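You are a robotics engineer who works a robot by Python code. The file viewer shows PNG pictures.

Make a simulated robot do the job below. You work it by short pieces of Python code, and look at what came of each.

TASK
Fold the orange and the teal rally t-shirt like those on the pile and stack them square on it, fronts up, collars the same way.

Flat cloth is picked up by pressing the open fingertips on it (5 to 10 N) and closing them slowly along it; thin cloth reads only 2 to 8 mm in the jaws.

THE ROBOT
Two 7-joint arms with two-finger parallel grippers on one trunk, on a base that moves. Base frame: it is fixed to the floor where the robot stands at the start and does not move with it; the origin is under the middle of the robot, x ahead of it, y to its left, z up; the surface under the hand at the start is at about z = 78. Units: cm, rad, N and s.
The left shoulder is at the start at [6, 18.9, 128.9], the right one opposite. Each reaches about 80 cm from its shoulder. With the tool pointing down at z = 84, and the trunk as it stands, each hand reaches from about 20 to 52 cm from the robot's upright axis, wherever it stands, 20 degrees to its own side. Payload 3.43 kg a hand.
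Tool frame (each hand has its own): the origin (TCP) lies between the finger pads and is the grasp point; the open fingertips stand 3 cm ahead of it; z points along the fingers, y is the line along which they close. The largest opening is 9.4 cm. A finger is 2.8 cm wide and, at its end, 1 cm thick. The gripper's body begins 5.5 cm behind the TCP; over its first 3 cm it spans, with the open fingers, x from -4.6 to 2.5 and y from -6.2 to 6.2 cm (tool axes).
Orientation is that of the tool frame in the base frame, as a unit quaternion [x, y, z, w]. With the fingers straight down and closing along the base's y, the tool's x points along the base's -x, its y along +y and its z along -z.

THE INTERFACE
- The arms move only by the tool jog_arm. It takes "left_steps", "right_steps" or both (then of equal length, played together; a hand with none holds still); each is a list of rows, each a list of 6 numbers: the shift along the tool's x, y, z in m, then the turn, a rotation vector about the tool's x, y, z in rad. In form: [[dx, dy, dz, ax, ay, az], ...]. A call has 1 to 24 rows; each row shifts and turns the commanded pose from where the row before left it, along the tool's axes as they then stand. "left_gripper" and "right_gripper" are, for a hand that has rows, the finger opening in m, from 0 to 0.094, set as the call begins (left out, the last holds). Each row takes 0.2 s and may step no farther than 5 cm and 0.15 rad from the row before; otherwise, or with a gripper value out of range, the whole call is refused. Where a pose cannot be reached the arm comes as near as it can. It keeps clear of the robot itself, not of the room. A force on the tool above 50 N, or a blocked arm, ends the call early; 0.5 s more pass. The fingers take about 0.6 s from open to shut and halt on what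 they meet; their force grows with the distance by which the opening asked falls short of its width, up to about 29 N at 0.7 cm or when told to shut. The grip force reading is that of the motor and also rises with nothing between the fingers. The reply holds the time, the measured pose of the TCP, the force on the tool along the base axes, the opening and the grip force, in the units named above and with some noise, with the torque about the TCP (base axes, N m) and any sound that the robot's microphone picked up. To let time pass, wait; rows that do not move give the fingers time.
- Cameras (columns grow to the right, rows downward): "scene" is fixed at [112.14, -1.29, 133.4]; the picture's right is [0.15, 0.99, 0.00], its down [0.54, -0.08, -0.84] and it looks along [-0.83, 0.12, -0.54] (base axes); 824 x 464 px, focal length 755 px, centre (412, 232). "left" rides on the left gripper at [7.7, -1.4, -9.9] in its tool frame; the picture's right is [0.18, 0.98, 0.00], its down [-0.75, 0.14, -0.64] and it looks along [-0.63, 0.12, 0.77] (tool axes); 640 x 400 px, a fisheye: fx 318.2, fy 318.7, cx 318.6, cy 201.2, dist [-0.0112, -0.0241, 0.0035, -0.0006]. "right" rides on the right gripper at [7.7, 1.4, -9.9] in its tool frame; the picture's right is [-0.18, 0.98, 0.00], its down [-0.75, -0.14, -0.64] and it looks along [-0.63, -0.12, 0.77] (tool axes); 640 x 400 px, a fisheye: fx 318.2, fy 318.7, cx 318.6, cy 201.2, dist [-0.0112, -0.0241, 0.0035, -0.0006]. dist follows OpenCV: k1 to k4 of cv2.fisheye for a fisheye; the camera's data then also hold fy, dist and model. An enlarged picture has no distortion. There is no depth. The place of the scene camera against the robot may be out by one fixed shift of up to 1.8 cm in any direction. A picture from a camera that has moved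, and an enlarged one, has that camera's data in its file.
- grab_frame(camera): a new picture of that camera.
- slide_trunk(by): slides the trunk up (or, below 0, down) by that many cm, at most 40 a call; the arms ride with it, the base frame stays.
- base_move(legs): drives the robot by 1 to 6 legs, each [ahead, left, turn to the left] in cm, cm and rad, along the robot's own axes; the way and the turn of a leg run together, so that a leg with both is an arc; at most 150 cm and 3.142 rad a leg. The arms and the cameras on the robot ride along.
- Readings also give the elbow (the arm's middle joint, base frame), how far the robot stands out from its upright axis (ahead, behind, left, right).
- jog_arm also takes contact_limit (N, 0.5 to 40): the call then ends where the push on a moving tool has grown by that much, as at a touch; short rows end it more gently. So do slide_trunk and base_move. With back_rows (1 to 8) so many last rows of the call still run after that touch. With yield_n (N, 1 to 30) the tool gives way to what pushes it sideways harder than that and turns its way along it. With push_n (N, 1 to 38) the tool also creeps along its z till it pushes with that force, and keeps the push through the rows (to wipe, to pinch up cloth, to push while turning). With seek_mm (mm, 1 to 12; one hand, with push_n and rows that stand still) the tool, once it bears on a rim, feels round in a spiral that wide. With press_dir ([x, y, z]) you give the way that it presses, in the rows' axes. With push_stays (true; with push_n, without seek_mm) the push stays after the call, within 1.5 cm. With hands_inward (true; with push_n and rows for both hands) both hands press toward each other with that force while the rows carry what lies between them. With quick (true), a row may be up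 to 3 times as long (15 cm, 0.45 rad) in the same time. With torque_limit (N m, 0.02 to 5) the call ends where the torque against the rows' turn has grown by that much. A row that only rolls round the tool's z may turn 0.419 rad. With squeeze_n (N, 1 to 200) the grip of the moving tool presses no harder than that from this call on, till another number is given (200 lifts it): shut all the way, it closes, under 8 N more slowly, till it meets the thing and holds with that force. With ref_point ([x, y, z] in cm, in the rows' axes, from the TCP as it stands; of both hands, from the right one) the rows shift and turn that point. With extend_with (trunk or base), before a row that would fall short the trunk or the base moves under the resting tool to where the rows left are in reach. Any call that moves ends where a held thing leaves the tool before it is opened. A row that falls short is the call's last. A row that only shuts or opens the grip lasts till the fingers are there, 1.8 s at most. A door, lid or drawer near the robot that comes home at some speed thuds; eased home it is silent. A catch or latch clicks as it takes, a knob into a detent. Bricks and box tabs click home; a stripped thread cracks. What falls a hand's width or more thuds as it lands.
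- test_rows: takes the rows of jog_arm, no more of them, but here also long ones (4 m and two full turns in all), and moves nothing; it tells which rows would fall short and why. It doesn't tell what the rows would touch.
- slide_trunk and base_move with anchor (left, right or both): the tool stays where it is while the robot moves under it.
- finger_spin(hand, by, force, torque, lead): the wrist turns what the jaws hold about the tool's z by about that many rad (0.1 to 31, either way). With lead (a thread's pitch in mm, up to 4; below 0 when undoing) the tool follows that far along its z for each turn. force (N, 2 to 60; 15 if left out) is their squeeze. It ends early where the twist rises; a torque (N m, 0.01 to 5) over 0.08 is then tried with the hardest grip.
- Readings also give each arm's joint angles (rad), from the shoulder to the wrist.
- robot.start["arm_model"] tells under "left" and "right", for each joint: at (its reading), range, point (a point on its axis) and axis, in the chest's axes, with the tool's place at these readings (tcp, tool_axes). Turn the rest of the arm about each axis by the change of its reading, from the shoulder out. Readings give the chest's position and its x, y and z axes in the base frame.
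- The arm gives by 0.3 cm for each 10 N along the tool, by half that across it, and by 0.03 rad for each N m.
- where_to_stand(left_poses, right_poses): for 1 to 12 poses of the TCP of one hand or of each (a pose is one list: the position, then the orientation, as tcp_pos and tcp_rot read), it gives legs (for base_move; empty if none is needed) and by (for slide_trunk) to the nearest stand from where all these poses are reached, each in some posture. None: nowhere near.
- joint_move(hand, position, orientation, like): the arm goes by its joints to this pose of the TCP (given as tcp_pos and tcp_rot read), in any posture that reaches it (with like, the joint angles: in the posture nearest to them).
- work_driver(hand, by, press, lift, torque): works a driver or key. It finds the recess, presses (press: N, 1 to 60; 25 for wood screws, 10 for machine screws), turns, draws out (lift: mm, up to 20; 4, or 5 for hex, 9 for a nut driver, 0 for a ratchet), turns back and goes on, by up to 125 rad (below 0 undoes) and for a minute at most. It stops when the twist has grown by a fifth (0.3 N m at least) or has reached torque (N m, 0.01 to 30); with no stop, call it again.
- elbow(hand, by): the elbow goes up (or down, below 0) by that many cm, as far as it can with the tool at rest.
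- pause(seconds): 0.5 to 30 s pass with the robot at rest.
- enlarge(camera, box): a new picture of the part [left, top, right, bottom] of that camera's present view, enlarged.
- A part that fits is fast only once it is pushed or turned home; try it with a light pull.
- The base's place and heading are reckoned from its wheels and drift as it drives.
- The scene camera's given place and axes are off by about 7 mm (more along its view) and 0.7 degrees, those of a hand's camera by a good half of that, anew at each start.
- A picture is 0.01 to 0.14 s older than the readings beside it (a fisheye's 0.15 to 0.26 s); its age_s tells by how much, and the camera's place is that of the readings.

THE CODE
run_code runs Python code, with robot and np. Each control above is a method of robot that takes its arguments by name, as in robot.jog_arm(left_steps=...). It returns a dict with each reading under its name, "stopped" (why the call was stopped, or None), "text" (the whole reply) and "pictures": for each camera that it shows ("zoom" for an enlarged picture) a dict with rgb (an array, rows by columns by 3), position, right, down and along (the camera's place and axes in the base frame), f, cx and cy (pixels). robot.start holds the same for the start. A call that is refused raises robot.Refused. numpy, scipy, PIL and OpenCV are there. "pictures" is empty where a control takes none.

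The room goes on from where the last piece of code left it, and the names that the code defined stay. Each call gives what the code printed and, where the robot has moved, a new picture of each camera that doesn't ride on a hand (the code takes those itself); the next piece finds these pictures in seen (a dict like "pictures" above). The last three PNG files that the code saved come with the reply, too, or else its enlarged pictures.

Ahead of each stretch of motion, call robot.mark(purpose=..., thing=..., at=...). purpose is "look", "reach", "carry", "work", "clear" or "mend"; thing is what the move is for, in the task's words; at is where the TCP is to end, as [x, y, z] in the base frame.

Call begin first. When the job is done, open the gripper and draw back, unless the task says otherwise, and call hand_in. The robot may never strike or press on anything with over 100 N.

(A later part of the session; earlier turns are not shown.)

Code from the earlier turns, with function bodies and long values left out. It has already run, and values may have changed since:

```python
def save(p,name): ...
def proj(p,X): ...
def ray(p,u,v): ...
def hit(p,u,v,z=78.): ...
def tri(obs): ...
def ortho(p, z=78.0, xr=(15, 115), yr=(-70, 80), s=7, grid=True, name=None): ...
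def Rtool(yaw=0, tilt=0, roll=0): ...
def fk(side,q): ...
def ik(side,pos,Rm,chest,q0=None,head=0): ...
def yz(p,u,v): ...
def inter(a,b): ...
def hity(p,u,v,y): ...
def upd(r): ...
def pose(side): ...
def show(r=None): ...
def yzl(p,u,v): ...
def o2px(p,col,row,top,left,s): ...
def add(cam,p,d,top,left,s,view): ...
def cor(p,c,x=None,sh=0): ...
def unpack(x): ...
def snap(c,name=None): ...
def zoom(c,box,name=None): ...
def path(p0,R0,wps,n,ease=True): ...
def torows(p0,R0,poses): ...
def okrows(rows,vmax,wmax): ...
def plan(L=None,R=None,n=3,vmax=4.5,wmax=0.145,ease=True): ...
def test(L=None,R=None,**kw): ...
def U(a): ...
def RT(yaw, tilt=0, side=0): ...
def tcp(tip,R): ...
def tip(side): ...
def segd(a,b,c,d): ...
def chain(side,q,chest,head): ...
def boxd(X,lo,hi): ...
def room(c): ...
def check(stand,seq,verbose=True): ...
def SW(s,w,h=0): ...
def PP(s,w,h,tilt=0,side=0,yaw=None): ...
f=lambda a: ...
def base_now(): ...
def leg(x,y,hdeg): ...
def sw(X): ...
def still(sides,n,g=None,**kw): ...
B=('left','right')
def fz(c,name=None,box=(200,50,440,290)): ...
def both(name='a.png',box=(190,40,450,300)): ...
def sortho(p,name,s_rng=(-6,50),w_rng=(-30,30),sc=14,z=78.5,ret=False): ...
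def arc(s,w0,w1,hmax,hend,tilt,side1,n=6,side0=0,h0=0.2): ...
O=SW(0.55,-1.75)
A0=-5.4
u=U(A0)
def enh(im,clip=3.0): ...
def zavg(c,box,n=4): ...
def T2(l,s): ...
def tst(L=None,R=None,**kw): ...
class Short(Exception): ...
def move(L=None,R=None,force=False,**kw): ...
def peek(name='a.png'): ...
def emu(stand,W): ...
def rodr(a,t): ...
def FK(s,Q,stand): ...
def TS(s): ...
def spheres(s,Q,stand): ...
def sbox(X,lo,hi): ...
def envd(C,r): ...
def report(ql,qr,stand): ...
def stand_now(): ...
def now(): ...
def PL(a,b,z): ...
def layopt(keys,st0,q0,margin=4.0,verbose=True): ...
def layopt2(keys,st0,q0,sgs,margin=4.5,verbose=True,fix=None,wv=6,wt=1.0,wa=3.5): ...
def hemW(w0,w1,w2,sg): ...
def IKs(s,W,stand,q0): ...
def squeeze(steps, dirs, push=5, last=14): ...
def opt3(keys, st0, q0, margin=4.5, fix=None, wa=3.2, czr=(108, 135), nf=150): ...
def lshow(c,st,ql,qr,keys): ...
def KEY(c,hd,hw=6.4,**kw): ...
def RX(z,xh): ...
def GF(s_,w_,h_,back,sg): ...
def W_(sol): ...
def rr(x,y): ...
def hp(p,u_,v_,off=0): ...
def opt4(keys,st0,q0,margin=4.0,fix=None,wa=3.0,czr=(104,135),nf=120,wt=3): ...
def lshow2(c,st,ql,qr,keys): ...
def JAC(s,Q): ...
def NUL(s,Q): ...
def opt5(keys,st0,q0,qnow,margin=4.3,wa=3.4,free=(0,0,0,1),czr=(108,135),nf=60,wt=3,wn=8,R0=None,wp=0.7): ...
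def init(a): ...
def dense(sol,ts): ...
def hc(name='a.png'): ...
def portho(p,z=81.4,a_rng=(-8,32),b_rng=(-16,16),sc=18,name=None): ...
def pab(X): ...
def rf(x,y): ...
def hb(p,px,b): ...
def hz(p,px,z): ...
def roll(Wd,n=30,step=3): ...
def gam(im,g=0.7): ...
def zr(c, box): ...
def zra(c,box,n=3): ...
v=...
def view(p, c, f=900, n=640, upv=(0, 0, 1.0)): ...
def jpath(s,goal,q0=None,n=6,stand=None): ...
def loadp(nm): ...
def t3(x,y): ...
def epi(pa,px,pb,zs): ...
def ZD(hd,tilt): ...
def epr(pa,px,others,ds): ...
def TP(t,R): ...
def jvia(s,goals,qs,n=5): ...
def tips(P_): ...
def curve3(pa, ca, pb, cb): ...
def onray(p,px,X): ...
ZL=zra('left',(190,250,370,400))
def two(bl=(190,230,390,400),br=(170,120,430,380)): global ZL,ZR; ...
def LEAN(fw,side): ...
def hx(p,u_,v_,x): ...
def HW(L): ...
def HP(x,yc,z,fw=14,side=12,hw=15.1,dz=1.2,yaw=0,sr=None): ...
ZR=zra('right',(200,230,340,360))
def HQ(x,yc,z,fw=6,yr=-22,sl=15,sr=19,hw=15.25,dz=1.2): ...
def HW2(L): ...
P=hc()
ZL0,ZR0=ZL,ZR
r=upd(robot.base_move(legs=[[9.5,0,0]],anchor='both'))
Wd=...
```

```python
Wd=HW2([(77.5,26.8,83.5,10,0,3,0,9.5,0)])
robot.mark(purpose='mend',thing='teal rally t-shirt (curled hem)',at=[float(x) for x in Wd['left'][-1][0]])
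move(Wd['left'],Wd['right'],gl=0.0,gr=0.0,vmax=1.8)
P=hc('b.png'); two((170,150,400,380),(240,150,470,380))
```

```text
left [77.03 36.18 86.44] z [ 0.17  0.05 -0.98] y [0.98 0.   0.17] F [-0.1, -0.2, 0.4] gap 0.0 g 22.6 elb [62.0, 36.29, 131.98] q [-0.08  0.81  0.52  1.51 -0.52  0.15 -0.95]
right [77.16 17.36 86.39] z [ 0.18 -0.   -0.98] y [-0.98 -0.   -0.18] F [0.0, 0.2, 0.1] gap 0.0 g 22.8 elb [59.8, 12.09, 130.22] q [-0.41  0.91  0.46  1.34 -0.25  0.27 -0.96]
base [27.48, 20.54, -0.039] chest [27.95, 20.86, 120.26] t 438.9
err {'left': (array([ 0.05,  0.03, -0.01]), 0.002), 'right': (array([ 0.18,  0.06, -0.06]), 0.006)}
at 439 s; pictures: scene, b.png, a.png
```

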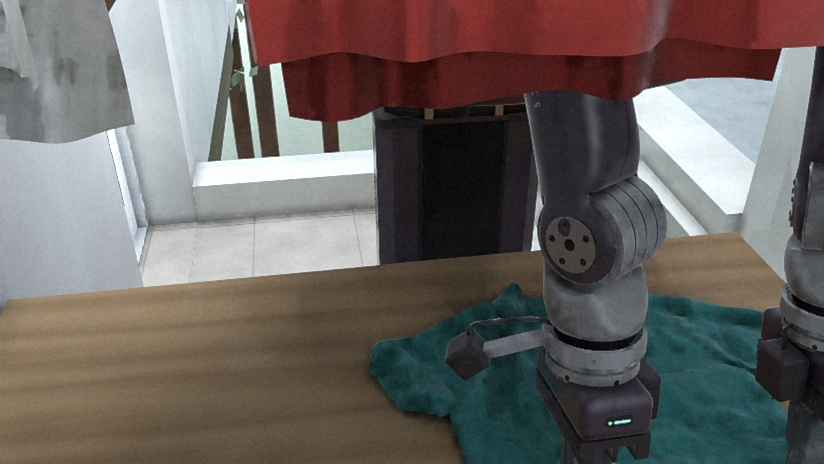

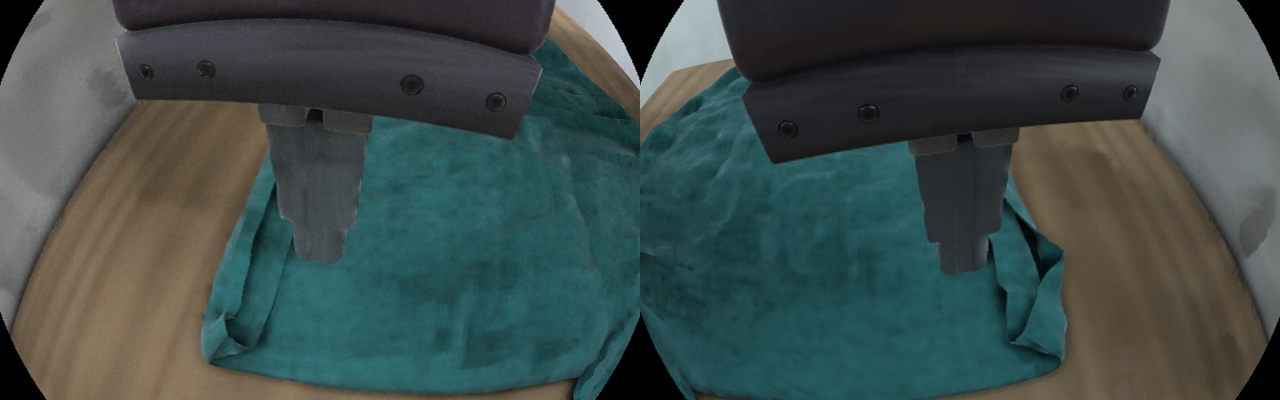

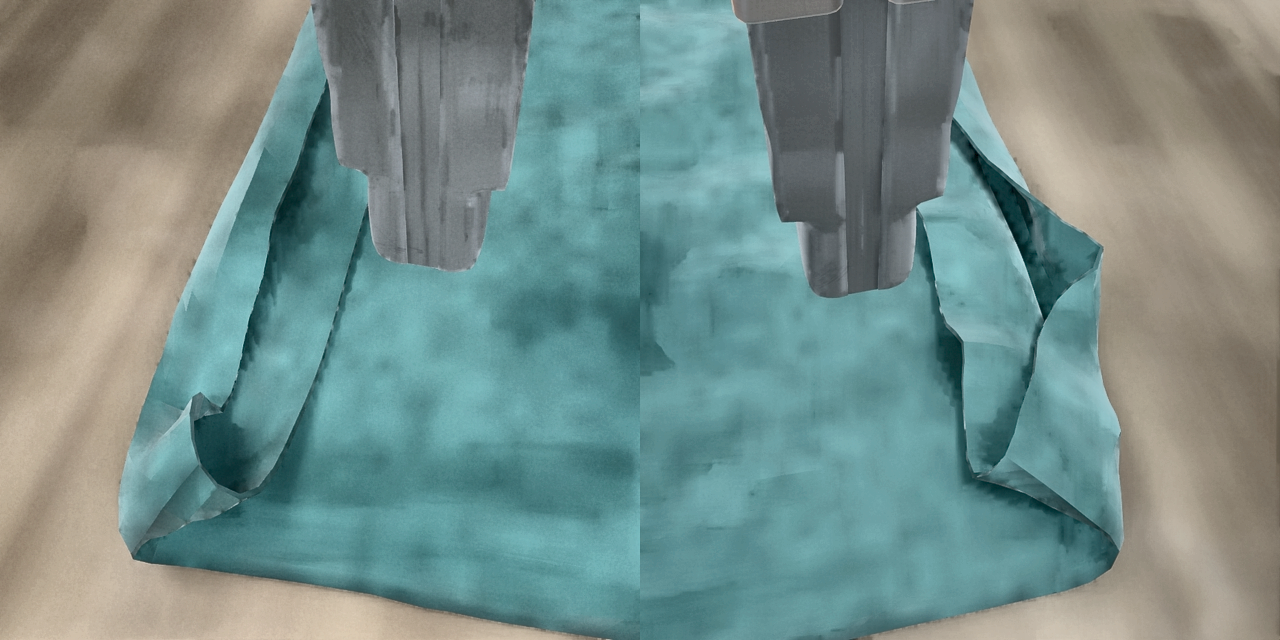

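```python
for nm,a,b in [('Lpeak',(230,318),(198,394)),('Lseam',(305,403),(240,494)),('Lcorner',(195,482),(135,558))]:
    print(nm,tri([(ZL0,*rr(*a)),(ZL,*rr(*b))]) if True else 0)
```

```text
Lpeak (array([82.86880327, 40.12357578, 80.62047827]), [np.float64(0.1022564588254529), np.float64(0.10225645882547059)])
Lseam (array([81.05582963, 41.91266901, 80.80335281]), [np.float64(0.07595229009319862), np.float64(0.07595229009321185)])
Lcorner (array([83.65514303, 43.30550289, 79.40344451]), [np.float64(0.0833665418426949), np.float64(0.08336654184268116)])
at 439 s; pictures: none, as the robot has not moved
```

```python
for nm,a,b in [('Rseam',(262,385),(337,475)),('Rpeak',(455,172),(462,247)),('Rcorner',(388,455),(482,545)),('Rkink',(272,255),(322,340))]:
    X,e=tri([(ZR0,*rr(*a)),(ZR,*rr(*b))]); print(nm,X.round(1),round(e[0],2))
print('L inner edge'); curve3(ZL0,[(322,390),(332,340),(340,280),(346,220),(349,160)],ZL,[(262,485),(285,450),(305,405),(325,350),(345,285),(365,205)])
print('L outer edge'); curve3(ZL0,[(251,310),(252,275)],ZL,[(222,410),(238,375),(250,320),(268,250),(290,170),(325,85)])
print('R inner edge'); curve3(ZR0,[(262,360),(266,310),(270,280)],ZR,[(333,470),(324,420),(322,345),(303,315),(290,260),(278,210)])
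print(hit(ZL,*rr(365,205),79.8).round(1),hit(ZR,*rr(278,210),79.8).round(1))
```

```text
Rseam [80.7 13.3 79.5] 0.02
Rpeak [85.6 18.2 80.4] 0.04
Rcorner [83.  11.4 80.3] 0.02
Rkink [80.9 16.1 80.2] 0.06
L inner edge
   (322, 390) [262. 485.] [80.7 41.6 80.7] 0.03
   (332, 340) [293. 432.] [80.8 40.3 79.9] 0.0
   (340, 280) [318. 370.] [80.8 38.8 79.4] 0.01
   (346, 220) [336. 313.] [80.7 37.3 79.3] 0.0
   (349, 160) [352. 257.] [80.8 35.7 79.3] 0.0
L outer edge
   (251, 310) [230. 393.] [82.6 39.7 79.8] 0.0
   (252, 275) [242. 358.] [82.8 38.8 79.6] 0.0
R inner edge
   (262, 360) [329. 450.] [80.7 13.9 79.3] 0.0
   (266, 310) [323. 399.] [80.8 15.  79.5] 0.0
   (270, 280) [323. 369.] [80.9 15.6 79.8] 0.01
[80.6 34.4 79.8] [80.9 20.2 79.8]
at 439 s; pictures: none, as the robot has not moved
```

```python
def RK(x,yl,yr,zl,zr,fw=7,sl=10,sr=3):
    return TP([x,yl,zl],RX(LEAN(fw,sl),U(90))),TP([x,yr,zr],RX(LEAN(fw,-sr),U(-90)))
def RW(L): a=[RK(*k) for k in L]; return {'left':[b[0] for b in a],'right':[b[1] for b in a]}
K1=[(77.6,39,16.6,80.3,80.0,8,8,2),(78.8,39.7,16.4,79.15,78.9,7,10,3),(81.5,39.7,16.4,79.15,78.9,7,10,3),(84,39.7,16.3,79.2,78.95,7,11,3)]
K2=[(87,39.6,16.2,79.4,79.15,8,12,3),(90,39.4,16.2,79.7,79.4,11,13,3),(91,39,16.2,83,82.8,16,13,3)]
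Wd=RW(K1+K2); Q=roll(Wd,n=28,step=4); print(np.array(Q['left'])[:,5].round(2)); print(tst(Wd['left'],Wd['right']))
```

```text
left ikerr 0.0 [-0.07  1.2   0.3   0.96 -0.55  0.48 -0.97]
right ikerr 0.0 [-0.33  1.37  0.15  0.79 -0.23  0.59 -1.09]
L line 8.1 glass 9.1 | R line 9.2 table 9.6 |  arms 9.8
L line 7.7 table 8.2 | R table 8.1 line 8.6 |  arms 9.4
L line 6.4 poleL 6.9 | R line 7.5 table 8.1 |  arms 9.4
L line 5.5 poleL 5.8 | R line 6.9 table 8.1 |  arms 9.1
L line 4.9 poleL 5.5 | R line 6.8 table 8.2 |  arms 8.7
L line 4.7 poleL 6.0 | R line 6.9 table 8.3 |  arms 8.2
L line 3.0 poleL 6.3 | R line 4.4 shelf 10.2 |  arms 7.9
[0.16 0.18 0.19 0.21 0.23 0.25 0.27 0.3  0.31 0.33 0.35 0.37 0.39 0.42
 0.45 0.47 0.49 0.51 0.53 0.55 0.56 0.57 0.58 0.57 0.55 0.53 0.51 0.48]
(True, 'every row is in reach')
at 439 s; pictures: scene
```

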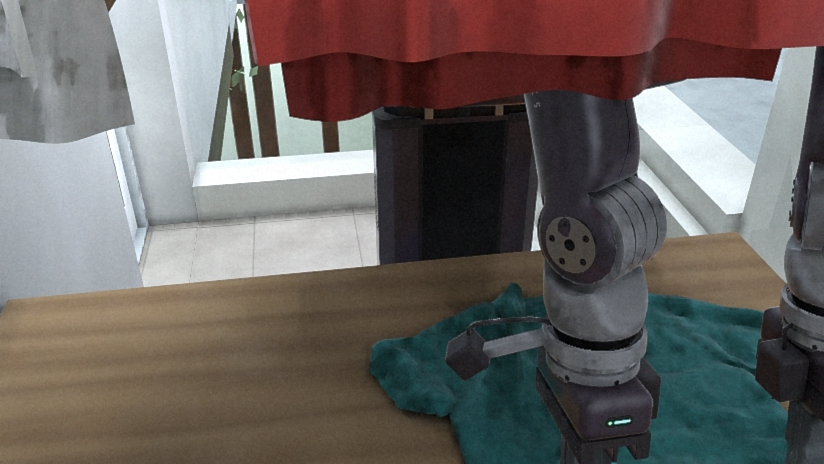

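```python
Wd=RW(K1[:2]+[(82.3,39.7,16.4,79.15,78.9,7,10,3)])
robot.mark(purpose='mend',thing='teal rally t-shirt (flip the curled hem open)',at=[float(x) for x in Wd['left'][-1][0]])
move(Wd['left'],Wd['right'],vmax=1.0)
print(tip('left'),tip('right'))
P=hc('b.png'); two((200,150,430,380),(210,150,440,380))
```

```text
left [81.99 39.15 82.15] z [ 0.12  0.17 -0.98] y [ 0.99 -0.    0.12] F [-0.6, -0.4, 0.7] gap 0.0 g 22.8 elb [64.41, 36.88, 125.59] q [-0.05  1.09  0.42  1.18 -0.5   0.39 -1.02]
right [81.92 16.52 81.87] z [ 0.12 -0.05 -0.99] y [-0.99  0.   -0.12] F [-0.1, 0.4, 0.2] gap 0.0 g 22.4 elb [62.19, 11.71, 123.3] q [-0.37  1.23  0.3   1.03 -0.19  0.49 -1.07]
base [27.48, 20.54, -0.039] chest [28.0, 20.85, 120.28] t 442.1
err {'left': (array([ 0.05, -0.03,  0.07]), 0.003), 'right': (array([-0.01, -0.04, -0.  ]), 0.003)}
[82.346577   39.66223122 79.21563942] [82.28336762 16.35821033 78.89648557]
at 444 s; pictures: scene, b.png, a.png
```

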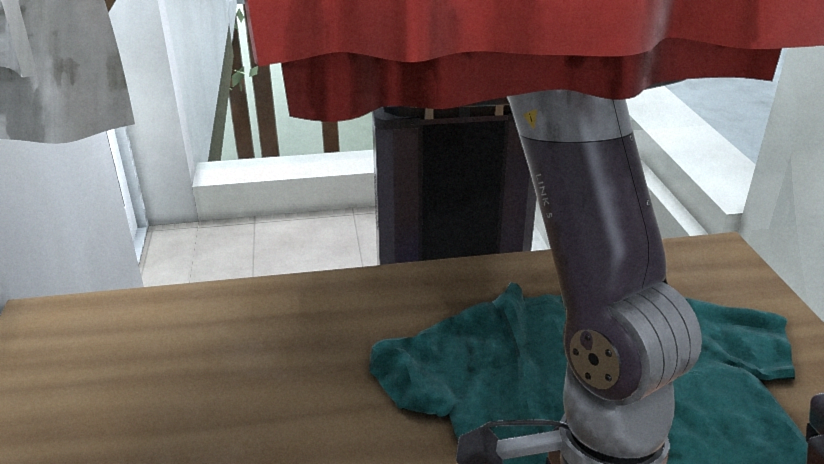

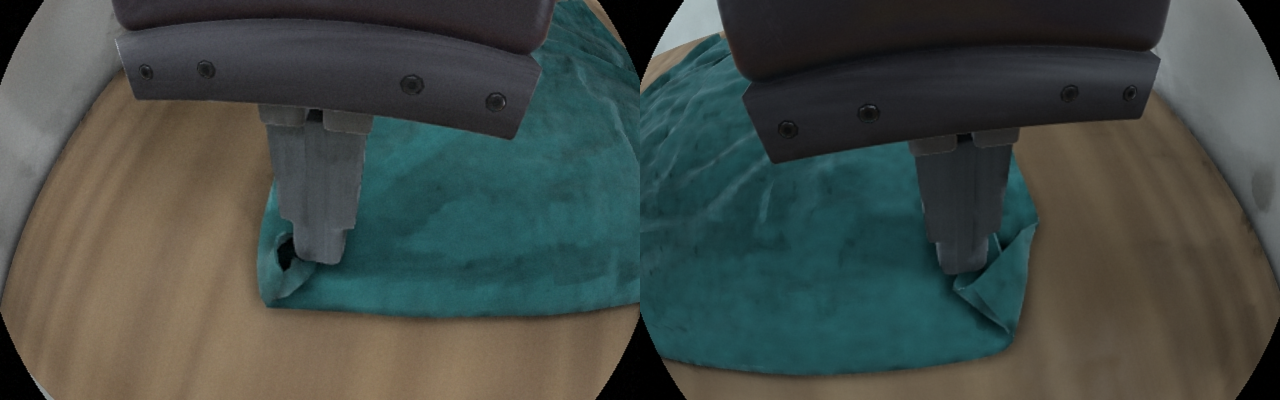

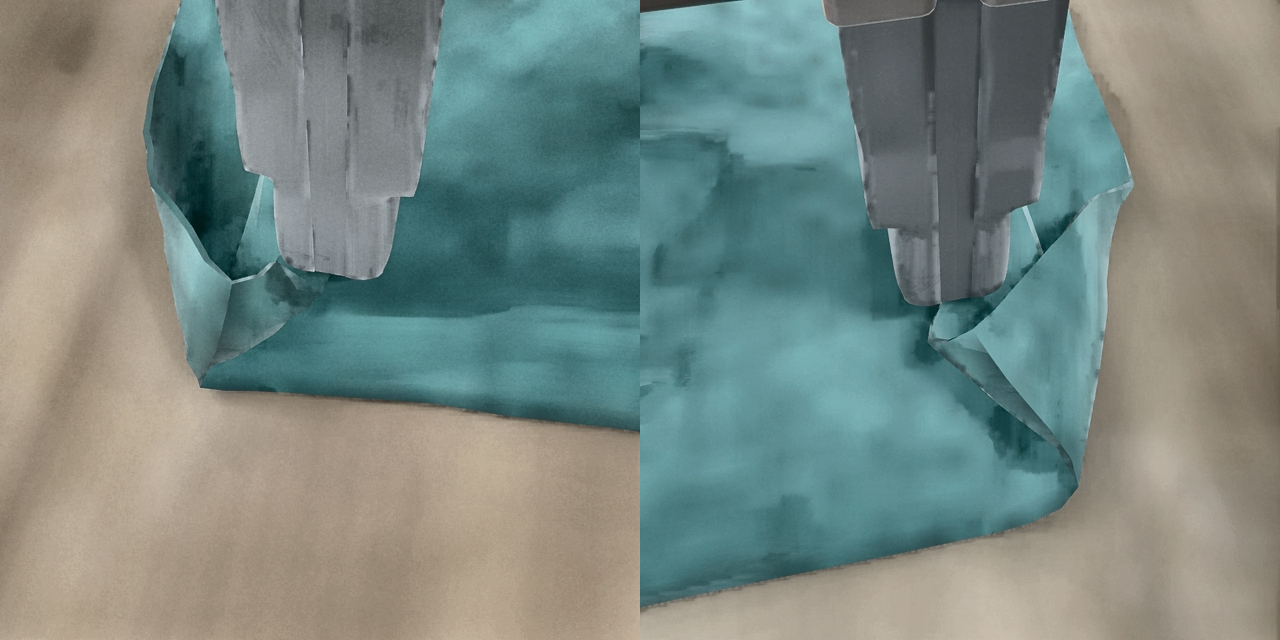

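```python
Wd=RW([K1[3],(86.5,39.8,16.1,79.3,79.0,8,12,3)])
move(Wd['left'],Wd['right'],vmax=1.0,quiet=True)
P=hc('b.png'); two((200,150,430,380),(210,150,440,380)); show()
```

```text
left [86.02 39.22 82.13] z [ 0.13  0.2  -0.97] y [ 0.99 -0.    0.14] F [-0.3, -0.1, 0.4] gap 0.0 g 22.7 elb [65.19, 36.71, 123.2] q [-0.05  1.23  0.31  1.02 -0.45  0.51 -1.08]
right [86.11 16.24 81.93] z [ 0.14 -0.05 -0.99] y [-0.99  0.   -0.14] F [-0.2, 0.2, -0.1] gap 0.0 g 22.9 elb [63.09, 11.01, 120.31] q [-0.34  1.38  0.18  0.83 -0.14  0.63 -1.15]
base [27.48, 20.54, -0.039] chest [28.03, 20.85, 120.28] t 445.3
at 446 s; pictures: scene, b.png, a.png
```

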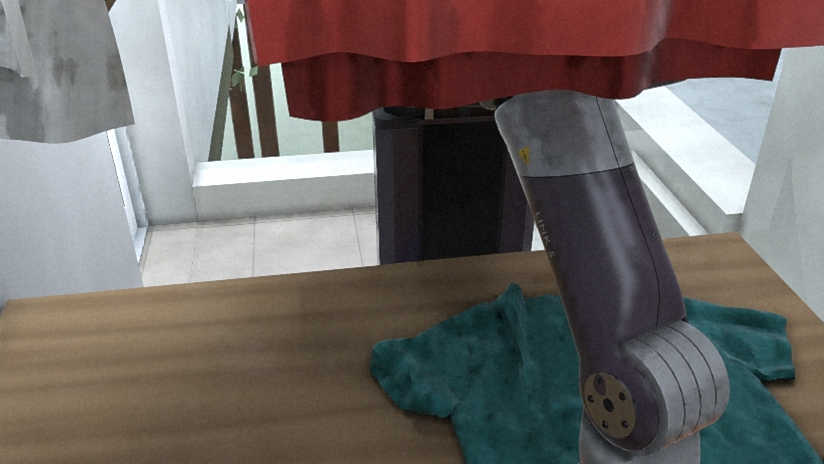

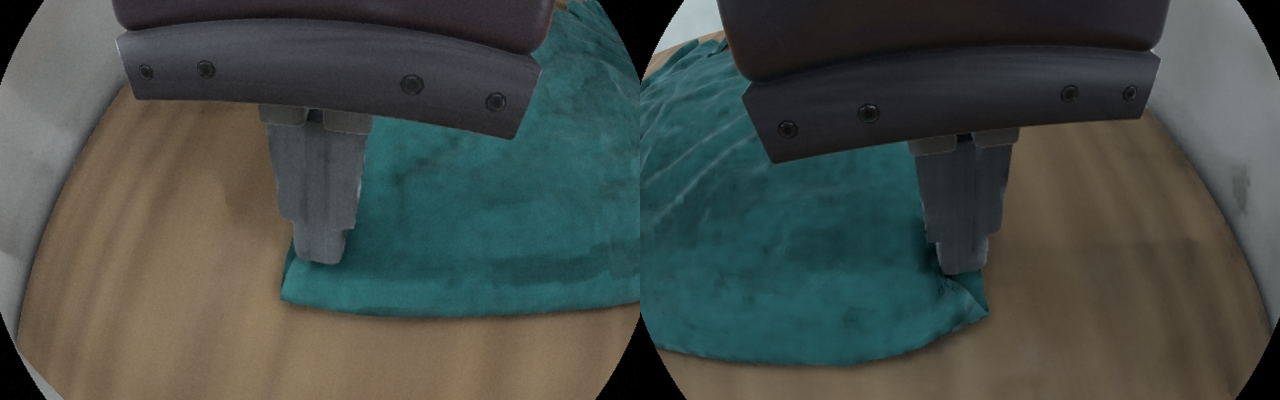

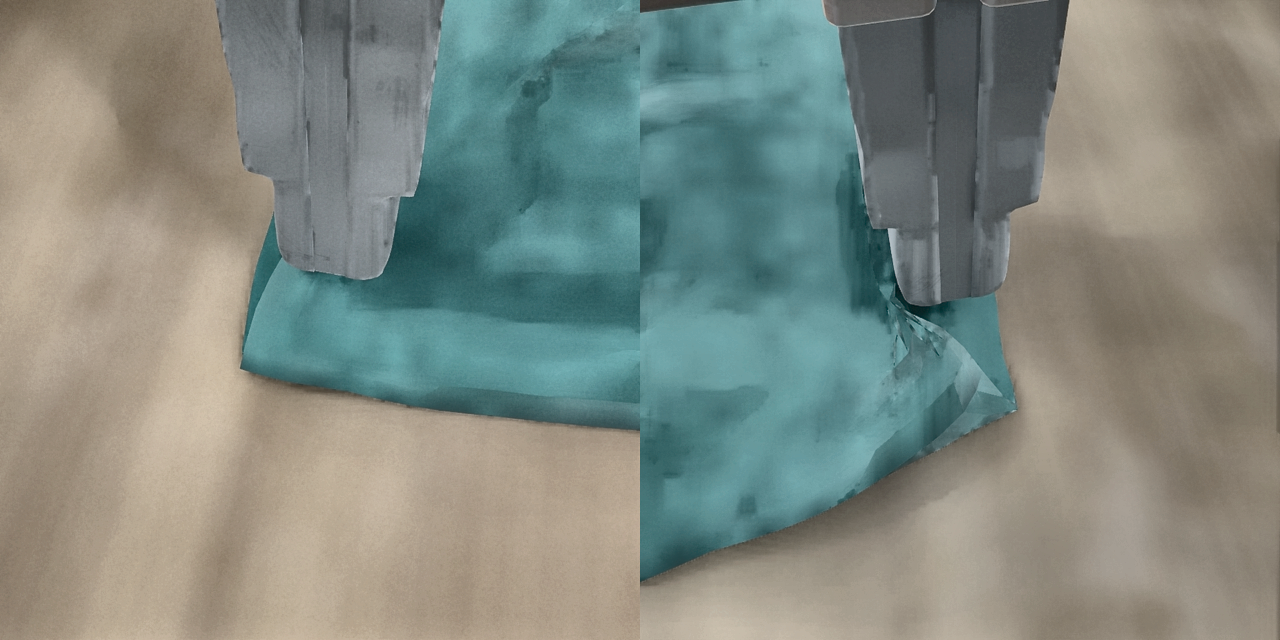

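```python
Wd=RW([(88.6,39.8,15.8,79.6,79.2,10,12,3),(90,39.6,15.7,81,80.6,13,12,3),(88.5,39,16.2,84.5,84.3,16,10,3),(83,38,17,88,88,16,8,3)])
Q=roll(Wd,n=16,step=4); print(np.array(Q['left'])[:,5].round(2))
robot.mark(purpose='clear',thing='teal rally t-shirt',at=[float(x) for x in Wd['left'][-1][0]])
move(Wd['left'],Wd['right'],vmax=1.6,quiet=True)
P=hc('b.png'); two((150,120,400,370),(240,120,490,370)); show()
```

```text
left ikerr 0.0 [-0.07  0.75  0.57  1.36 -0.68  0.26 -0.8 ]
right ikerr 0.0 [-0.4   0.9   0.42  1.24 -0.42  0.37 -0.83]
L line 4.1 poleL 5.4 | R line 5.9 table 9.0 |  arms 9.4
L line 2.8 poleL 5.5 | R line 4.0 shelf 10.2 |  arms 9.1
L line 2.6 poleL 6.3 | R line 3.3 shelf 10.2 |  arms 8.6
L line 4.0 poleL 8.3 | R line 4.3 shelf 10.2 |  arms 8.1
[0.53 0.53 0.53 0.51 0.49 0.46 0.43 0.39 0.37 0.36 0.34 0.33 0.31 0.29
 0.28 0.26]
left [82.17 37.54 90.87] z [ 0.28  0.14 -0.95] y [0.96 0.   0.28] F [-0.1, -0.1, 0.4] gap 0.0 g 22.9 elb [60.89, 36.42, 133.5] q [-0.08  0.72  0.58  1.37 -0.72  0.26 -0.76]
right [82.18 17.22 90.89] z [ 0.28 -0.05 -0.96] y [-0.96 -0.01 -0.28] F [-0.1, 0.5, -0.1] gap 0.0 g 22.7 elb [59.48, 11.89, 131.69] q [-0.4   0.88  0.43  1.25 -0.43  0.37 -0.82]
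base [27.48, 20.54, -0.039] chest [27.99, 20.86, 120.28] t 448.7
at 449 s; pictures: scene, b.png, a.png
```

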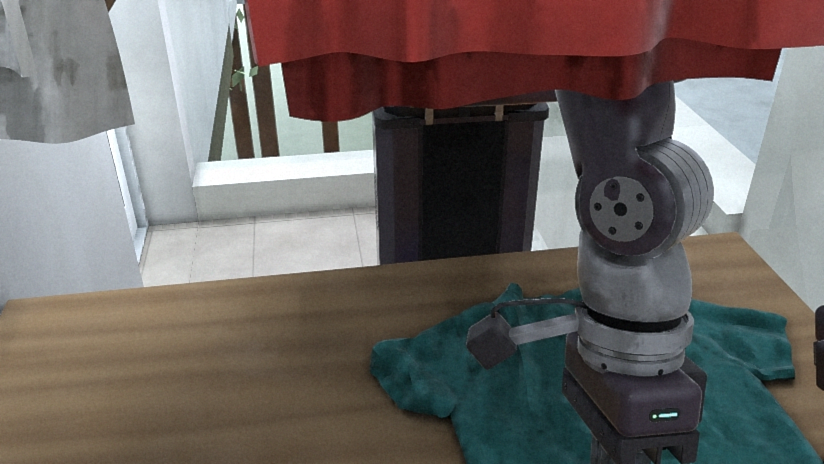

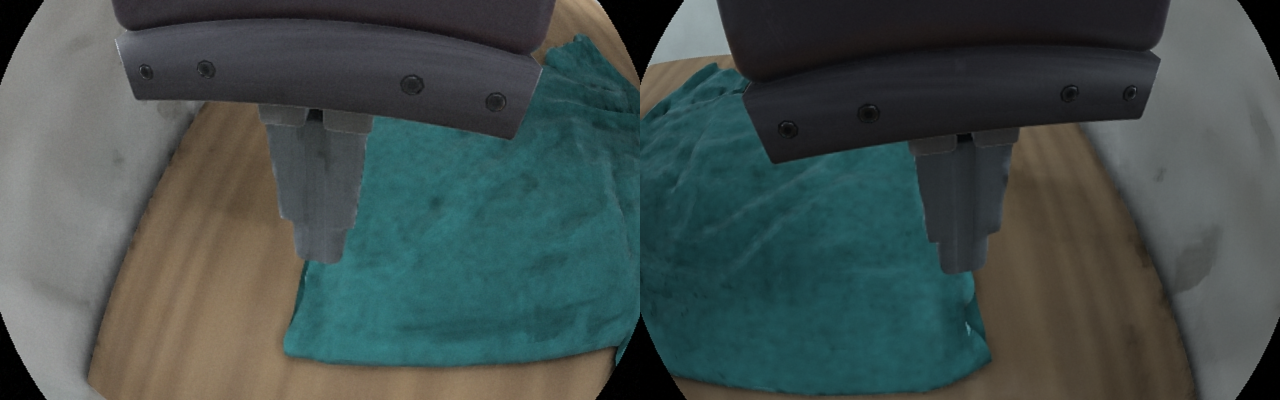

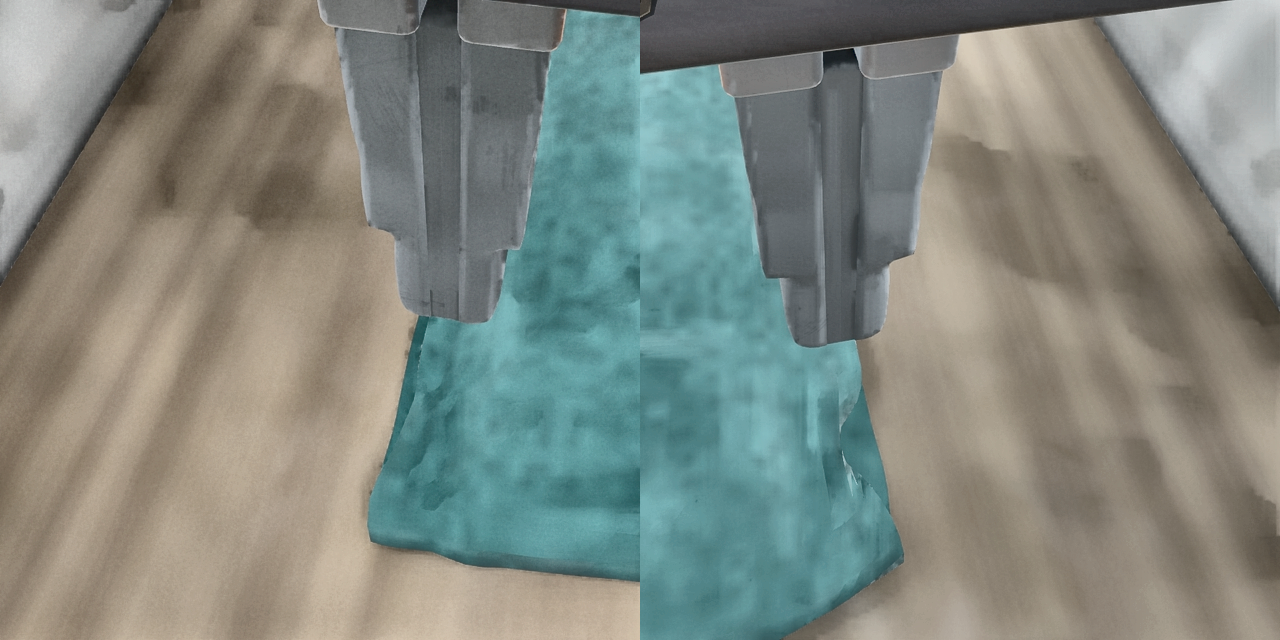

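```python
for c in B: ortho(P[c],z=78.7,xr=(38,94),yr=(-3,56),s=13,name=f'o{c}.png')
p=snap('scene'); ortho(p,z=78.7,xr=(32,75),yr=(-3,56),s=13,name='o.png')
print(O,A0,u,v)
```

```text
[ 95,  82,  66]],

       ...,

       [[ 86,  92,  95],
        [ 86,  92,  95],
        [ 86,  93,  95],
        ...,
        [101, 109, 117],
        [102, 110, 118],
        [102, 110, 118]],

       [[ 84,  91,  93],
        [ 84,  90,  92],
        [ 84,  90,  92],
        ...,
        [102, 110, 117],
        [102, 110, 118],
        [102, 110, 119]],

       [[ 79,  85,  88],
        [ 79,  86,  89],
        [ 81,  87,  90],
        ...,
        [101, 108, 115],
        [101, 109, 117],
        [102, 110, 119]]], shape=(640, 640, 3), dtype=uint8)}, 'P1.fleft': {'position': array([ 52.94,  45.77, 112.39]), 'right': array([-1.851e-01,  9.827e-01,  8.000e-04]), 'down': array([0.7501, 0.1408, 0.6463]), 'along': array([ 0.635 ,  0.1201, -0.7631]), 'f': 574.4, 'cx': 316.2, 'cy': 412.1, 'age_s': 0.199, 'rgb': array([[[172, 109,  66],
        [154,  92,  52],
        [154,  95,  56],
        ...,
        [159, 169, 165],
        [158, 165, 163],
        [157, 165, 164]],

       [[158,  96,  54],
        [153,  93,  53],
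        [153,  93,  55],
        ...,
        [159, 166, 164],
        [158, 164, 163],
        [158, 166, 164]],

       [[157,  95,  56],
        [152,  94,  54],
        [151,  92,  53],
        ...,
        [161, 168, 167],
        [161, 168, 166],
        [160, 167, 165]],

       ...,

       [[ 50,  49,  55],
        [ 48,  49,  54],
        [ 48,  49,  54],
        ...,
        [ 45,  43,  47],
        [ 45,  44,  49],
        [ 44,  45,  49]],

       [[ 51,  50,  57],
        [ 49,  50,  55],
        [ 47,  48,  55],
        ...,
        [ 45,  44,  46],
        [ 45,  43,  47],
        [ 42,  42,  45]],

       [[ 44,  44,  50],
        [ 47,  49,  54],
        [ 49,  47,  55],
        ...,
        [ 46,  46,  48],
        [ 44,  46,  47],
        [ 40,  42,  43]]], shape=(640, 640, 3), dtype=uint8)}, 'P1.fright': {'position': array([ 47.25,  11.9 , 116.01]), 'right': array([ 0.1917,  0.9814, -0.0013]), 'down': array([ 0.7556, -0.1468,  0.6383]), 'along': array([ 0.6263, -0.1234, -0.7698]), 'f': 574.4, 'cx': 316.2, 'cy': 412.1, 'age_s': 0.214, 'rgb': array([[[108,  96,  78],
        [103,  91,  73],
        [104,  93,  75],
        ...,
        [142,  90,  53],
        [141,  89,  53],
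        [139,  87,  52]],

       [[104,  91,  74],
        [104,  92,  74],
        [104,  92,  75],
        ...,
        [140,  88,  51],
        [141,  89,  52],
        [140,  88,  52]],

       [[102,  90,  72],
        [104,  92,  74],
        [104,  93,  75],
        ...,
        [139,  87,  51],
        [139,  87,  51],
        [139,  87,  53]],

       ...,

       [[ 46,  48,  54],
        [ 46,  49,  55],
        [ 47,  48,  54],
        ...,
        [ 67,  71,  80],
        [ 68,  71,  80],
        [ 69,  72,  81]],

       [[ 46,  48,  54],
        [ 47,  50,  56],
        [ 47,  49,  55],
        ...,
        [ 72,  75,  84],
        [ 72,  76,  85],
        [ 71,  76,  85]],

       [[ 46,  48,  54],
        [ 47,  50,  55],
        [ 47,  50,  56],
        ...,
        [ 73,  78,  86],
        [ 74,  78,  87],
        [ 81,  86,  94]]], shape=(640, 640, 3), dtype=uint8)}, 'P2.left': {'position': array([ 48.94901831,  47.99156452, 105.72143155]), 'right': array([0.00150664, 0.99999659, 0.0025317 ]), 'down': array([ 0.77366717, -0.00266873,  0.63363864]), 'along': array([ 0.63364262,  0.00095318, -0.77366757]), 'f': 318.2, 'cx': 318.6, 'cy': 201.2, 'fy': 318.7, 'dist': array([-0.0112, -0.0241,  0.0035, -0.0006]), 'model': 'fisheye', 'age_s': 0.186, 'rgb': array([[[0, 0, 0],
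        [0, 0, 0],
        [0, 0, 0],
        ...,
        [0, 0, 0],
        [0, 0, 0],
        [1, 3, 3]],

       [[0, 0, 0],
        [0, 0, 0],
        [0, 0, 0],
        ...,
        [0, 0, 0],
        [0, 0, 0],
        [0, 0, 0]],

       [[2, 1, 1],
        [0, 0, 0],
        [0, 0, 0],
        ...,
        [0, 0, 0],
        [0, 0, 0],
        [0, 0, 0]],

       ...,

       [[0, 0, 1],
        [0, 0, 0],
        [0, 1, 0],
        ...,
        [0, 0, 0],
        [0, 0, 0],
        [1, 1, 0]],

       [[0, 0, 0],
        [1, 1, 0],
        [0, 0, 0],
        ...,
        [1, 1, 1],
        [3, 1, 3],
        [1, 0, 1]],

       [[0, 0, 0],
        [3, 3, 2],
        [1, 0, 0],
        ...,
        [1, 0, 0],
        [3, 2, 2],
        [2, 1, 1]]], shape=(400, 640, 3), dtype=uint8)}, 'P2.right': {'position': array([ 63.95178782,   9.50618878, 105.60763657]), 'right': array([0.8250641 , 0.55669866, 0.09718823]), 'down': array([ 0.11880244, -0.33890207,  0.93325449]), 'along': array([ 0.55243627, -0.75837986, -0.34572027]), 'f': 318.2, 'cx': 318.6, 'cy': 201.2, 'fy': 318.7, 'dist': array([-0.0112, -0.0241,  0.0035, -0.0006]), 'model': 'fisheye', 'age_s': 0.201, 'rgb': array([[[1, 1, 1],
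        [1, 0, 0],
        [0, 0, 0],
        ...,
        [0, 0, 0],
        [0, 0, 0],
        [0, 0, 0]],

       [[0, 0, 0],
        [0, 0, 0],
        [1, 1, 1],
        ...,
        [0, 0, 0],
        [0, 0, 0],
        [1, 1, 1]],

       [[0, 0, 0],
        [0, 0, 0],
        [1, 1, 0],
        ...,
        [1, 0, 0],
        [1, 1, 1],
        [1, 1, 2]],

       ...,

       [[1, 1, 0],
        [0, 0, 0],
        [0, 0, 0],
        ...,
        [0, 0, 0],
        [0, 0, 0],
        [0, 0, 0]],

       [[0, 0, 0],
        [0, 0, 0],
        [0, 0, 0],
        ...,
        [0, 0, 0],
        [0, 0, 0],
        [0, 0, 0]],

       [[0, 0, 1],
        [0, 0, 0],
        [0, 0, 0],
        ...,
        [0, 0, 0],
        [0, 0, 0],
        [0, 0, 0]]], shape=(400, 640, 3), dtype=uint8)}, 'P3.left': {'position': array([48.82998106, 48.02053206, 98.71078564]), 'right': array([-0.0043016 ,  1.00000636,  0.00363765]), 'down': array([0.77200376, 0.00106416, 0.6356469 ]), 'along': array([ 0.63564946,  0.00542593, -0.77198123]), 'f': 318.2, 'cx': 318.6, 'cy': 201.2, 'fy': 318.7, 'dist': array([-0.0112, -0.0241,  0.0035, -0.0006]), 'model': 'fisheye', 'age_s': 0.21, 'rgb': array([[[0, 0, 0],
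        [1, 1, 1],
        [5, 6, 4],
        ...,
        [2, 2, 1],
        [0, 0, 0],
        [0, 0, 0]],

       [[0, 0, 1],
        [0, 0, 0],
        [1, 3, 0],
        ...,
        [3, 2, 1],
        [0, 0, 0],
        [1, 0, 0]],

       [[1, 0, 1],
        [1, 1, 0],
        [0, 1, 0],
        ...,
        [2, 0, 0],
        [0, 0, 0],
        [0, 0, 0]],

       ...,

       [[3, 3, 2],
        [3, 2, 1],
        [6, 5, 4],
        ...,
        [1, 2, 1],
        [2, 2, 2],
        [0, 0, 0]],

       [[0, 0, 2],
        [1, 0, 0],
        [3, 1, 0],
        ...,
        [0, 0, 1],
        [0, 0, 2],
        [0, 0, 0]],

       [[0, 0, 0],
        [0, 0, 0],
        [0, 0, 0],
        ...,
        [0, 0, 0],
        [0, 0, 0],
        [2, 1, 3]]], shape=(400, 640, 3), dtype=uint8)}, 'P3.right': {'position': array([63.34869735, 35.64493048, 98.66749494]), 'right': array([0.32006779, 0.94226216, 0.09768751]), 'down': array([ 0.29911849, -0.19842483,  0.93335175]), 'along': array([ 0.8988979 , -0.26955093, -0.34541818]), 'f': 318.2, 'cx': 318.6, 'cy': 201.2, 'fy': 318.7, 'dist': array([-0.0112, -0.0241,  0.0035, -0.0006]), 'model': 'fisheye', 'age_s': 0.191, 'rgb': array([[[1, 0, 1],
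        [0, 0, 0],
        [1, 0, 1],
        ...,
        [0, 0, 0],
        [0, 0, 0],
        [0, 2, 1]],

       [[1, 1, 0],
        [0, 0, 0],
        [1, 1, 1],
        ...,
        [0, 0, 0],
        [1, 1, 0],
        [2, 2, 2]],

       [[1, 1, 1],
        [0, 0, 0],
        [0, 0, 0],
        ...,
        [0, 0, 0],
        [0, 0, 0],
        [1, 1, 1]],

       ...,

       [[0, 1, 0],
        [1, 1, 1],
        [1, 1, 1],
        ...,
        [0, 0, 0],
        [0, 0, 0],
        [0, 0, 1]],

       [[0, 0, 0],
        [1, 1, 1],
        [1, 1, 1],
        ...,
        [0, 0, 0],
        [0, 0, 0],
        [0, 1, 0]],

       [[0, 0, 0],
        [0, 0, 0],
        [0, 1, 1],
        ...,
        [0, 0, 0],
        [0, 0, 0],
        [0, 0, 0]]], shape=(400, 640, 3), dtype=uint8)}}
at 449 s; pictures: oleft.png, oright.png, o.png
```

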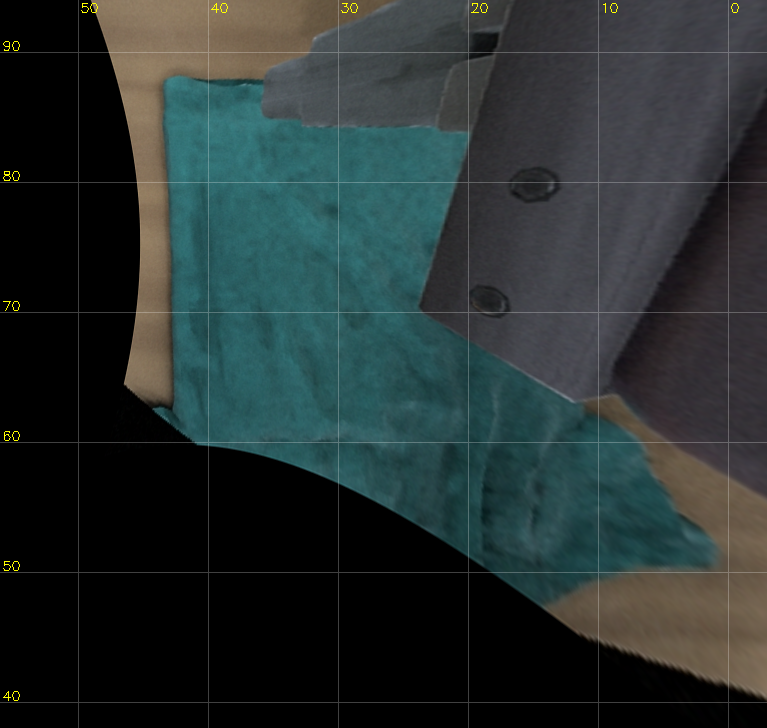

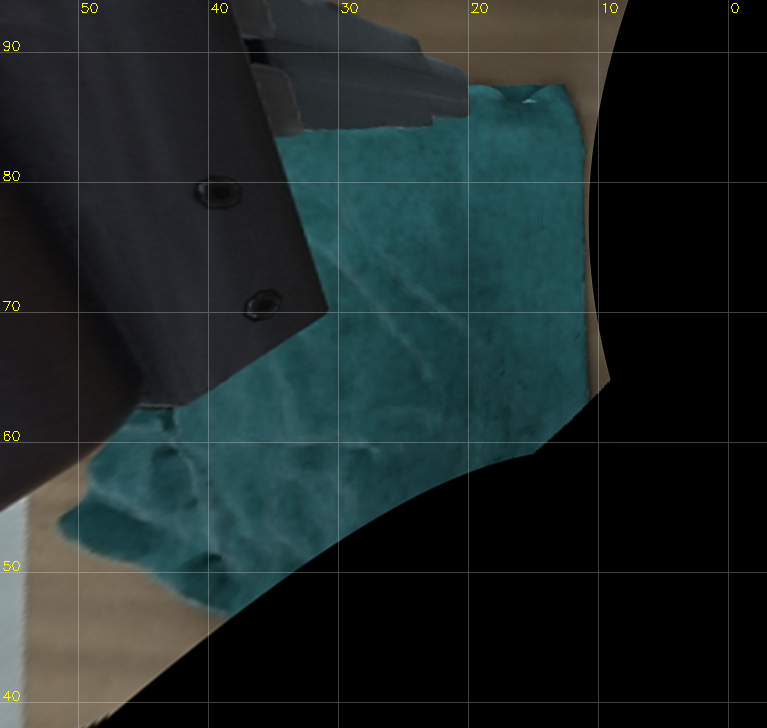

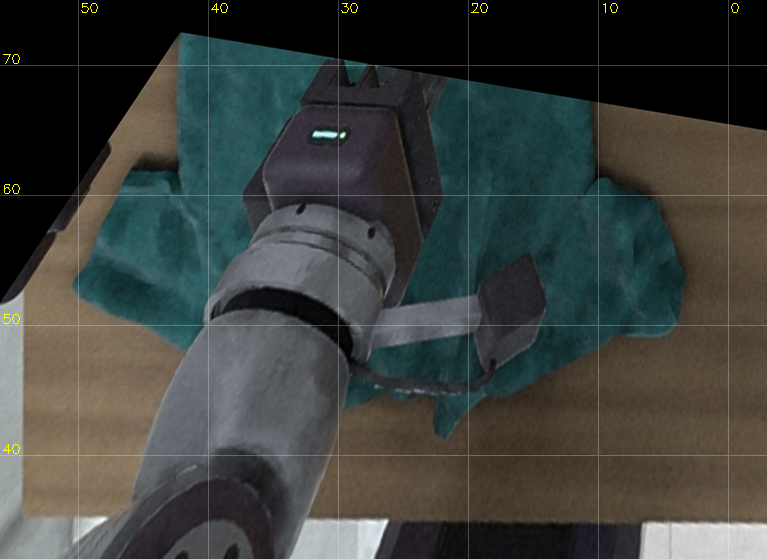

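```python
import linecache
ks=sorted([k for k in linecache.cache if str(k).startswith('code')],key=lambda k:int(k[4:]))
print(len(ks),ks[:3],ks[-3:])
idx=[k for k in ks if 'arc(' in ''.join(linecache.getlines(k))]
print(idx)
```

```text
220 ['code0', 'code1', 'code2'] ['code217', 'code218', 'code219']
['code25', 'code69', 'code72', 'code219']
at 449 s; pictures: none, as the robot has not moved
```

```python
O=np.array([43.3,26.3,78.2]); A0=1.2; u=U(A0); v=U(A0+90)
stA=(25,14,37,120.3)
preL=PP(13,20,9); preR=PP(41,13,9,16)
Wd={'left':emu(stA,[preL]),'right':emu(stA,[preR])}
print([w[0][0].round(1) for w in Wd.values()])
Q=roll(Wd,n=24,step=4); print(np.array(Q['left'])[:,5].round(2),np.array(Q['right'])[:,5].round(2))
```

```text
[array([72. , 26.2, 90.2]), array([89.1,  4. , 90.1])]
left ikerr 0.0 [-0.3   0.69  0.58  1.49  0.    0.39 -0.33]
right ikerr 0.0 [-0.15  1.06  0.46  0.81 -0.33  0.64  1.03]
L line 4.4 glass 10.4 | R line 3.8 shelf 10.2 |  arms 7.8
L line 4.9 glass 10.4 | R line 3.3 shelf 10.2 |  arms 8.1
L line 5.3 glass 10.4 | R line 2.9 shelf 10.2 |  arms 8.8
L line 5.9 glass 10.4 | R line 2.1 shelf 10.2 |  arms 10.0
L line 6.5 glass 10.4 | R line 1.3 shelf 10.2 |  arms 9.6
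L line 7.3 glass 10.4 | R line 0.8 shelf 10.2 |  arms 9.6
[0.27 0.28 0.29 0.3  0.31 0.31 0.32 0.33 0.34 0.34 0.35 0.36 0.36 0.37
 0.37 0.38 0.38 0.38 0.38 0.39 0.39 0.39 0.39 0.39] [0.38 0.38 0.38 0.39 0.39 0.4  0.41 0.42 0.43 0.44 0.45 0.46 0.47 0.48
 0.5  0.51 0.52 0.54 0.55 0.57 0.59 0.6  0.62 0.64]
at 449 s; pictures: none, as the robot has not moved
```

```python
stA=(25,14,37,120.3)
preL=PP(13,19.5,8); preR=PP(36,11,7.5,16)
Wd={'left':emu(stA,[preL]),'right':emu(stA,[preR])}
print([w[0][0].round(1) for w in Wd.values()])
Q=roll(Wd,n=24,step=6)
s0=np.array(stand_now())
print('base swing')
for f in (0.25,0.5,0.75,1): report(Q['left'][-1:],Q['right'][-1:],s0+(np.array(stA)-s0)*f)
Lw=[PP(13,21,3),PP(13,21,0.3)]+arc(13,21,-3.8,10,2.8,0,28); Rw=[PP(41.5,13.6,4,16),PP(42.3,14,0.4,16)]+arc(42.3,14,3.0,4.6,2.0,16,28,h0=0.4)
ql,El=IKs('left',Lw,stA,Q['left'][-1]); qr,Er=IKs('right',Rw,stA,Q['right'][-1]); print(El,Er); report(ql,qr,stA); print(ql.round(2)); print(qr.round(2))
```

```text
[array([71.7, 25.8, 89.2]), array([83.9,  5.5, 88.6])]
left ikerr 0.0 [-0.31  0.71  0.59  1.47  0.    0.37 -0.32]
right ikerr 0.0 [-0.19  0.85  0.72  0.92 -0.44  0.5   1.19]
L line 4.8 glass 10.4 | R line 4.6 shelf 10.2 |  arms 7.3
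L line 5.7 glass 10.4 | R line 4.7 shelf 10.2 |  arms 7.3
L line 6.8 glass 10.4 | R line 4.7 shelf 10.2 |  arms 8.2
L line 8.1 glass 10.4 | R line 4.2 shelf 10.2 |  arms 6.1
base swing
L line 9.8 glass 11.3 | R line 3.6 shelf 9.3 |  arms 6.1
L line 12.7 glass 12.7 | R line 4.1 shelf 9.2 |  arms 6.1
L glass 8.8 table 15.9 | R line 5.8 shelf 9.7 |  arms 6.1
L glass 4.8 table 15.9 | R line 8.6 shelf 10.5 |  arms 6.1
[np.float64(0.0), np.float64(0.0), np.float64(0.0), np.float64(0.0), np.float64(0.0), np.float64(0.0), np.float64(0.0), np.float64(0.0)] [np.float64(0.0), np.float64(0.0), np.float64(0.0), np.float64(0.0), np.float64(0.0), np.float64(0.0), np.float64(0.0), np.float64(0.0)]
L glass 2.7 table 10.9 | R poleL 6.2 line 7.9 |  arms 10.2
L glass 2.7 table 8.2 | R poleL 5.6 table 7.9 |  arms 10.8
L glass 4.7 table 13.0 | R poleL 6.6 line 8.1 |  arms 10.8
L glass 10.3 table 16.4 | R line 6.2 poleL 9.5 |  arms 10.2
L glass 17.3 table 17.5 | R line 5.3 shelf 10.5 |  arms 8.0
L table 16.1 glass 17.3 | R line 6.6 shelf 10.5 |  arms 4.5
L table 12.6 glass 17.3 | R line 8.3 table 8.9 |  arms 2.9
L table 7.7 glass 17.3 | R table 6.5 line 10.1 |  arms 3.4
[[-0.26  0.88  0.58  1.35  0.    0.33 -0.36]
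 [-0.26  0.96  0.58  1.29  0.    0.31 -0.37]
 [-0.32  0.79  0.6   1.41 -0.09  0.32 -0.22]
 [-0.49  0.61  0.7   1.47 -0.34  0.37  0.18]
 [-0.72  0.53  0.77  1.44 -0.54  0.49  0.59]
 [-0.95  0.61  0.77  1.33 -0.6   0.65  0.84]
 [-1.09  0.79  0.72  1.18 -0.6   0.77  0.97]
 [-1.14  0.98  0.68  1.03 -0.6   0.8   1.02]]
[[-0.16  1.28  0.4   0.61 -0.32  0.67  1.01]
 [-0.15  1.51  0.26  0.48 -0.3   0.72  0.98]
 [-0.13  1.33  0.38  0.6  -0.29  0.63  0.98]
 [-0.07  1.12  0.52  0.78 -0.21  0.44  0.89]
 [ 0.01  0.95  0.7   0.87  0.12  0.26  0.53]
 [ 0.11  0.76  1.16  0.55  0.61  0.29  0.01]
 [ 0.19  0.75  1.39  0.3   0.86  0.36 -0.26]
 [ 0.22  0.84  1.43  0.18  0.95  0.39 -0.37]]
at 449 s; pictures: none, as the robot has not moved
```

```python
def chk(st,Lw,Rw,ql0,qr0,full=False):
    ql,El=IKs('left',Lw,st,ql0); qr,Er=IKs('right',Rw,st,qr0)
    Cl,rl,_,_=spheres('left',ql,st); Cr,rr_,_,_=spheres('right',qr,st)
    D={}
    for nm,C,r_ in(('L',Cl,rl),('R',Cr,rr_)):
        for k,d in envd(C,r_).items(): D[nm+k]=d.min()
    ks=sorted(D,key=D.get)[:3]
    da=(np.linalg.norm(Cl[:,:,None]-Cr[:,None],axis=3)-rl[:,None]-rr_[None]).min()
    h=np.radians(st[2])
    print(st,'err',max(El),max(Er),{k:round(D[k],1) for k in ks},'arms %.1f'%da,'J4min',ql[:,3].min().round(2),qr[:,3].min().round(2),'J6',ql[:,5].min().round(2),ql[:,5].max().round(2),qr[:,5].min().round(2),qr[:,5].max().round(2),'curb %.1f'%(st[1]+23*abs(np.sin(h))+19.5*np.cos(h)))
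    if full: report(ql,qr,st); print(ql.round(2)); print(qr.round(2))
    return ql,qr
for st in [(25,14,37,120.3),(27.5,14,37,120.3),(27.5,14.5,33,120.3),(27.5,15,28,120.3),(27.5,17,22,120.3),(29,14,35,120.3),(27.5,13,42,120.3)]:
    chk(st,[preL]+Lw,[preR]+Rw,Q['left'][-1],Q['right'][-1])
```

```text
(25, 14, 37, 120.3) err 0.0 0.0 {'Lglass': np.float64(2.7), 'Rline': np.float64(5.3), 'RpoleL': np.float64(5.6)} arms 2.9 J4min 1.03 0.17 J6 0.31 0.8 0.26 0.72 curb 43.4
(27.5, 14, 37, 120.3) err 0.0 0.0 {'Lglass': np.float64(2.7), 'Rline': np.float64(4.7), 'RpoleL': np.float64(5.6)} arms 3.0 J4min 1.05 0.09 J6 0.23 0.77 0.2 0.64 curb 43.4
(27.5, 14.5, 33, 120.3) err 0.0 0.0 {'Lglass': np.float64(2.7), 'Rline': np.float64(4.9), 'RpoleL': np.float64(5.6)} arms 2.9 J4min 1.04 0.12 J6 0.19 0.77 0.23 0.69 curb 43.4
(27.5, 15, 28, 120.3) err 0.0 0.0 {'Lglass': np.float64(2.7), 'Rline': np.float64(5.2), 'RpoleL': np.float64(5.6)} arms 2.8 J4min 1.03 0.17 J6 0.13 0.77 0.26 0.77 curb 43.0
(27.5, 17, 22, 120.3) err 0.0 0.0 {'Lglass': np.float64(2.7), 'Rline': np.float64(5.6), 'RpoleL': np.float64(5.6)} arms 2.5 J4min 0.98 0.23 J6 0.05 0.79 0.28 0.81 curb 43.7
(29, 14, 35, 120.3) err 0.0 0.0 {'Lglass': np.float64(2.7), 'Rline': np.float64(4.4), 'RpoleL': np.float64(5.6)} arms 3.2 J4min 1.04 0.11 J6 0.17 0.75 0.18 0.63 curb 43.2
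(27.5, 13, 42, 120.3) err 0.0 0.0 {'Lglass': np.float64(2.7), 'Rline': np.float64(4.4), 'RpoleL': np.float64(5.6)} arms 3.0 J4min 1.05 0.15 J6 0.3 0.76 0.18 0.6 curb 42.9
at 449 s; pictures: none, as the robot has not moved
```

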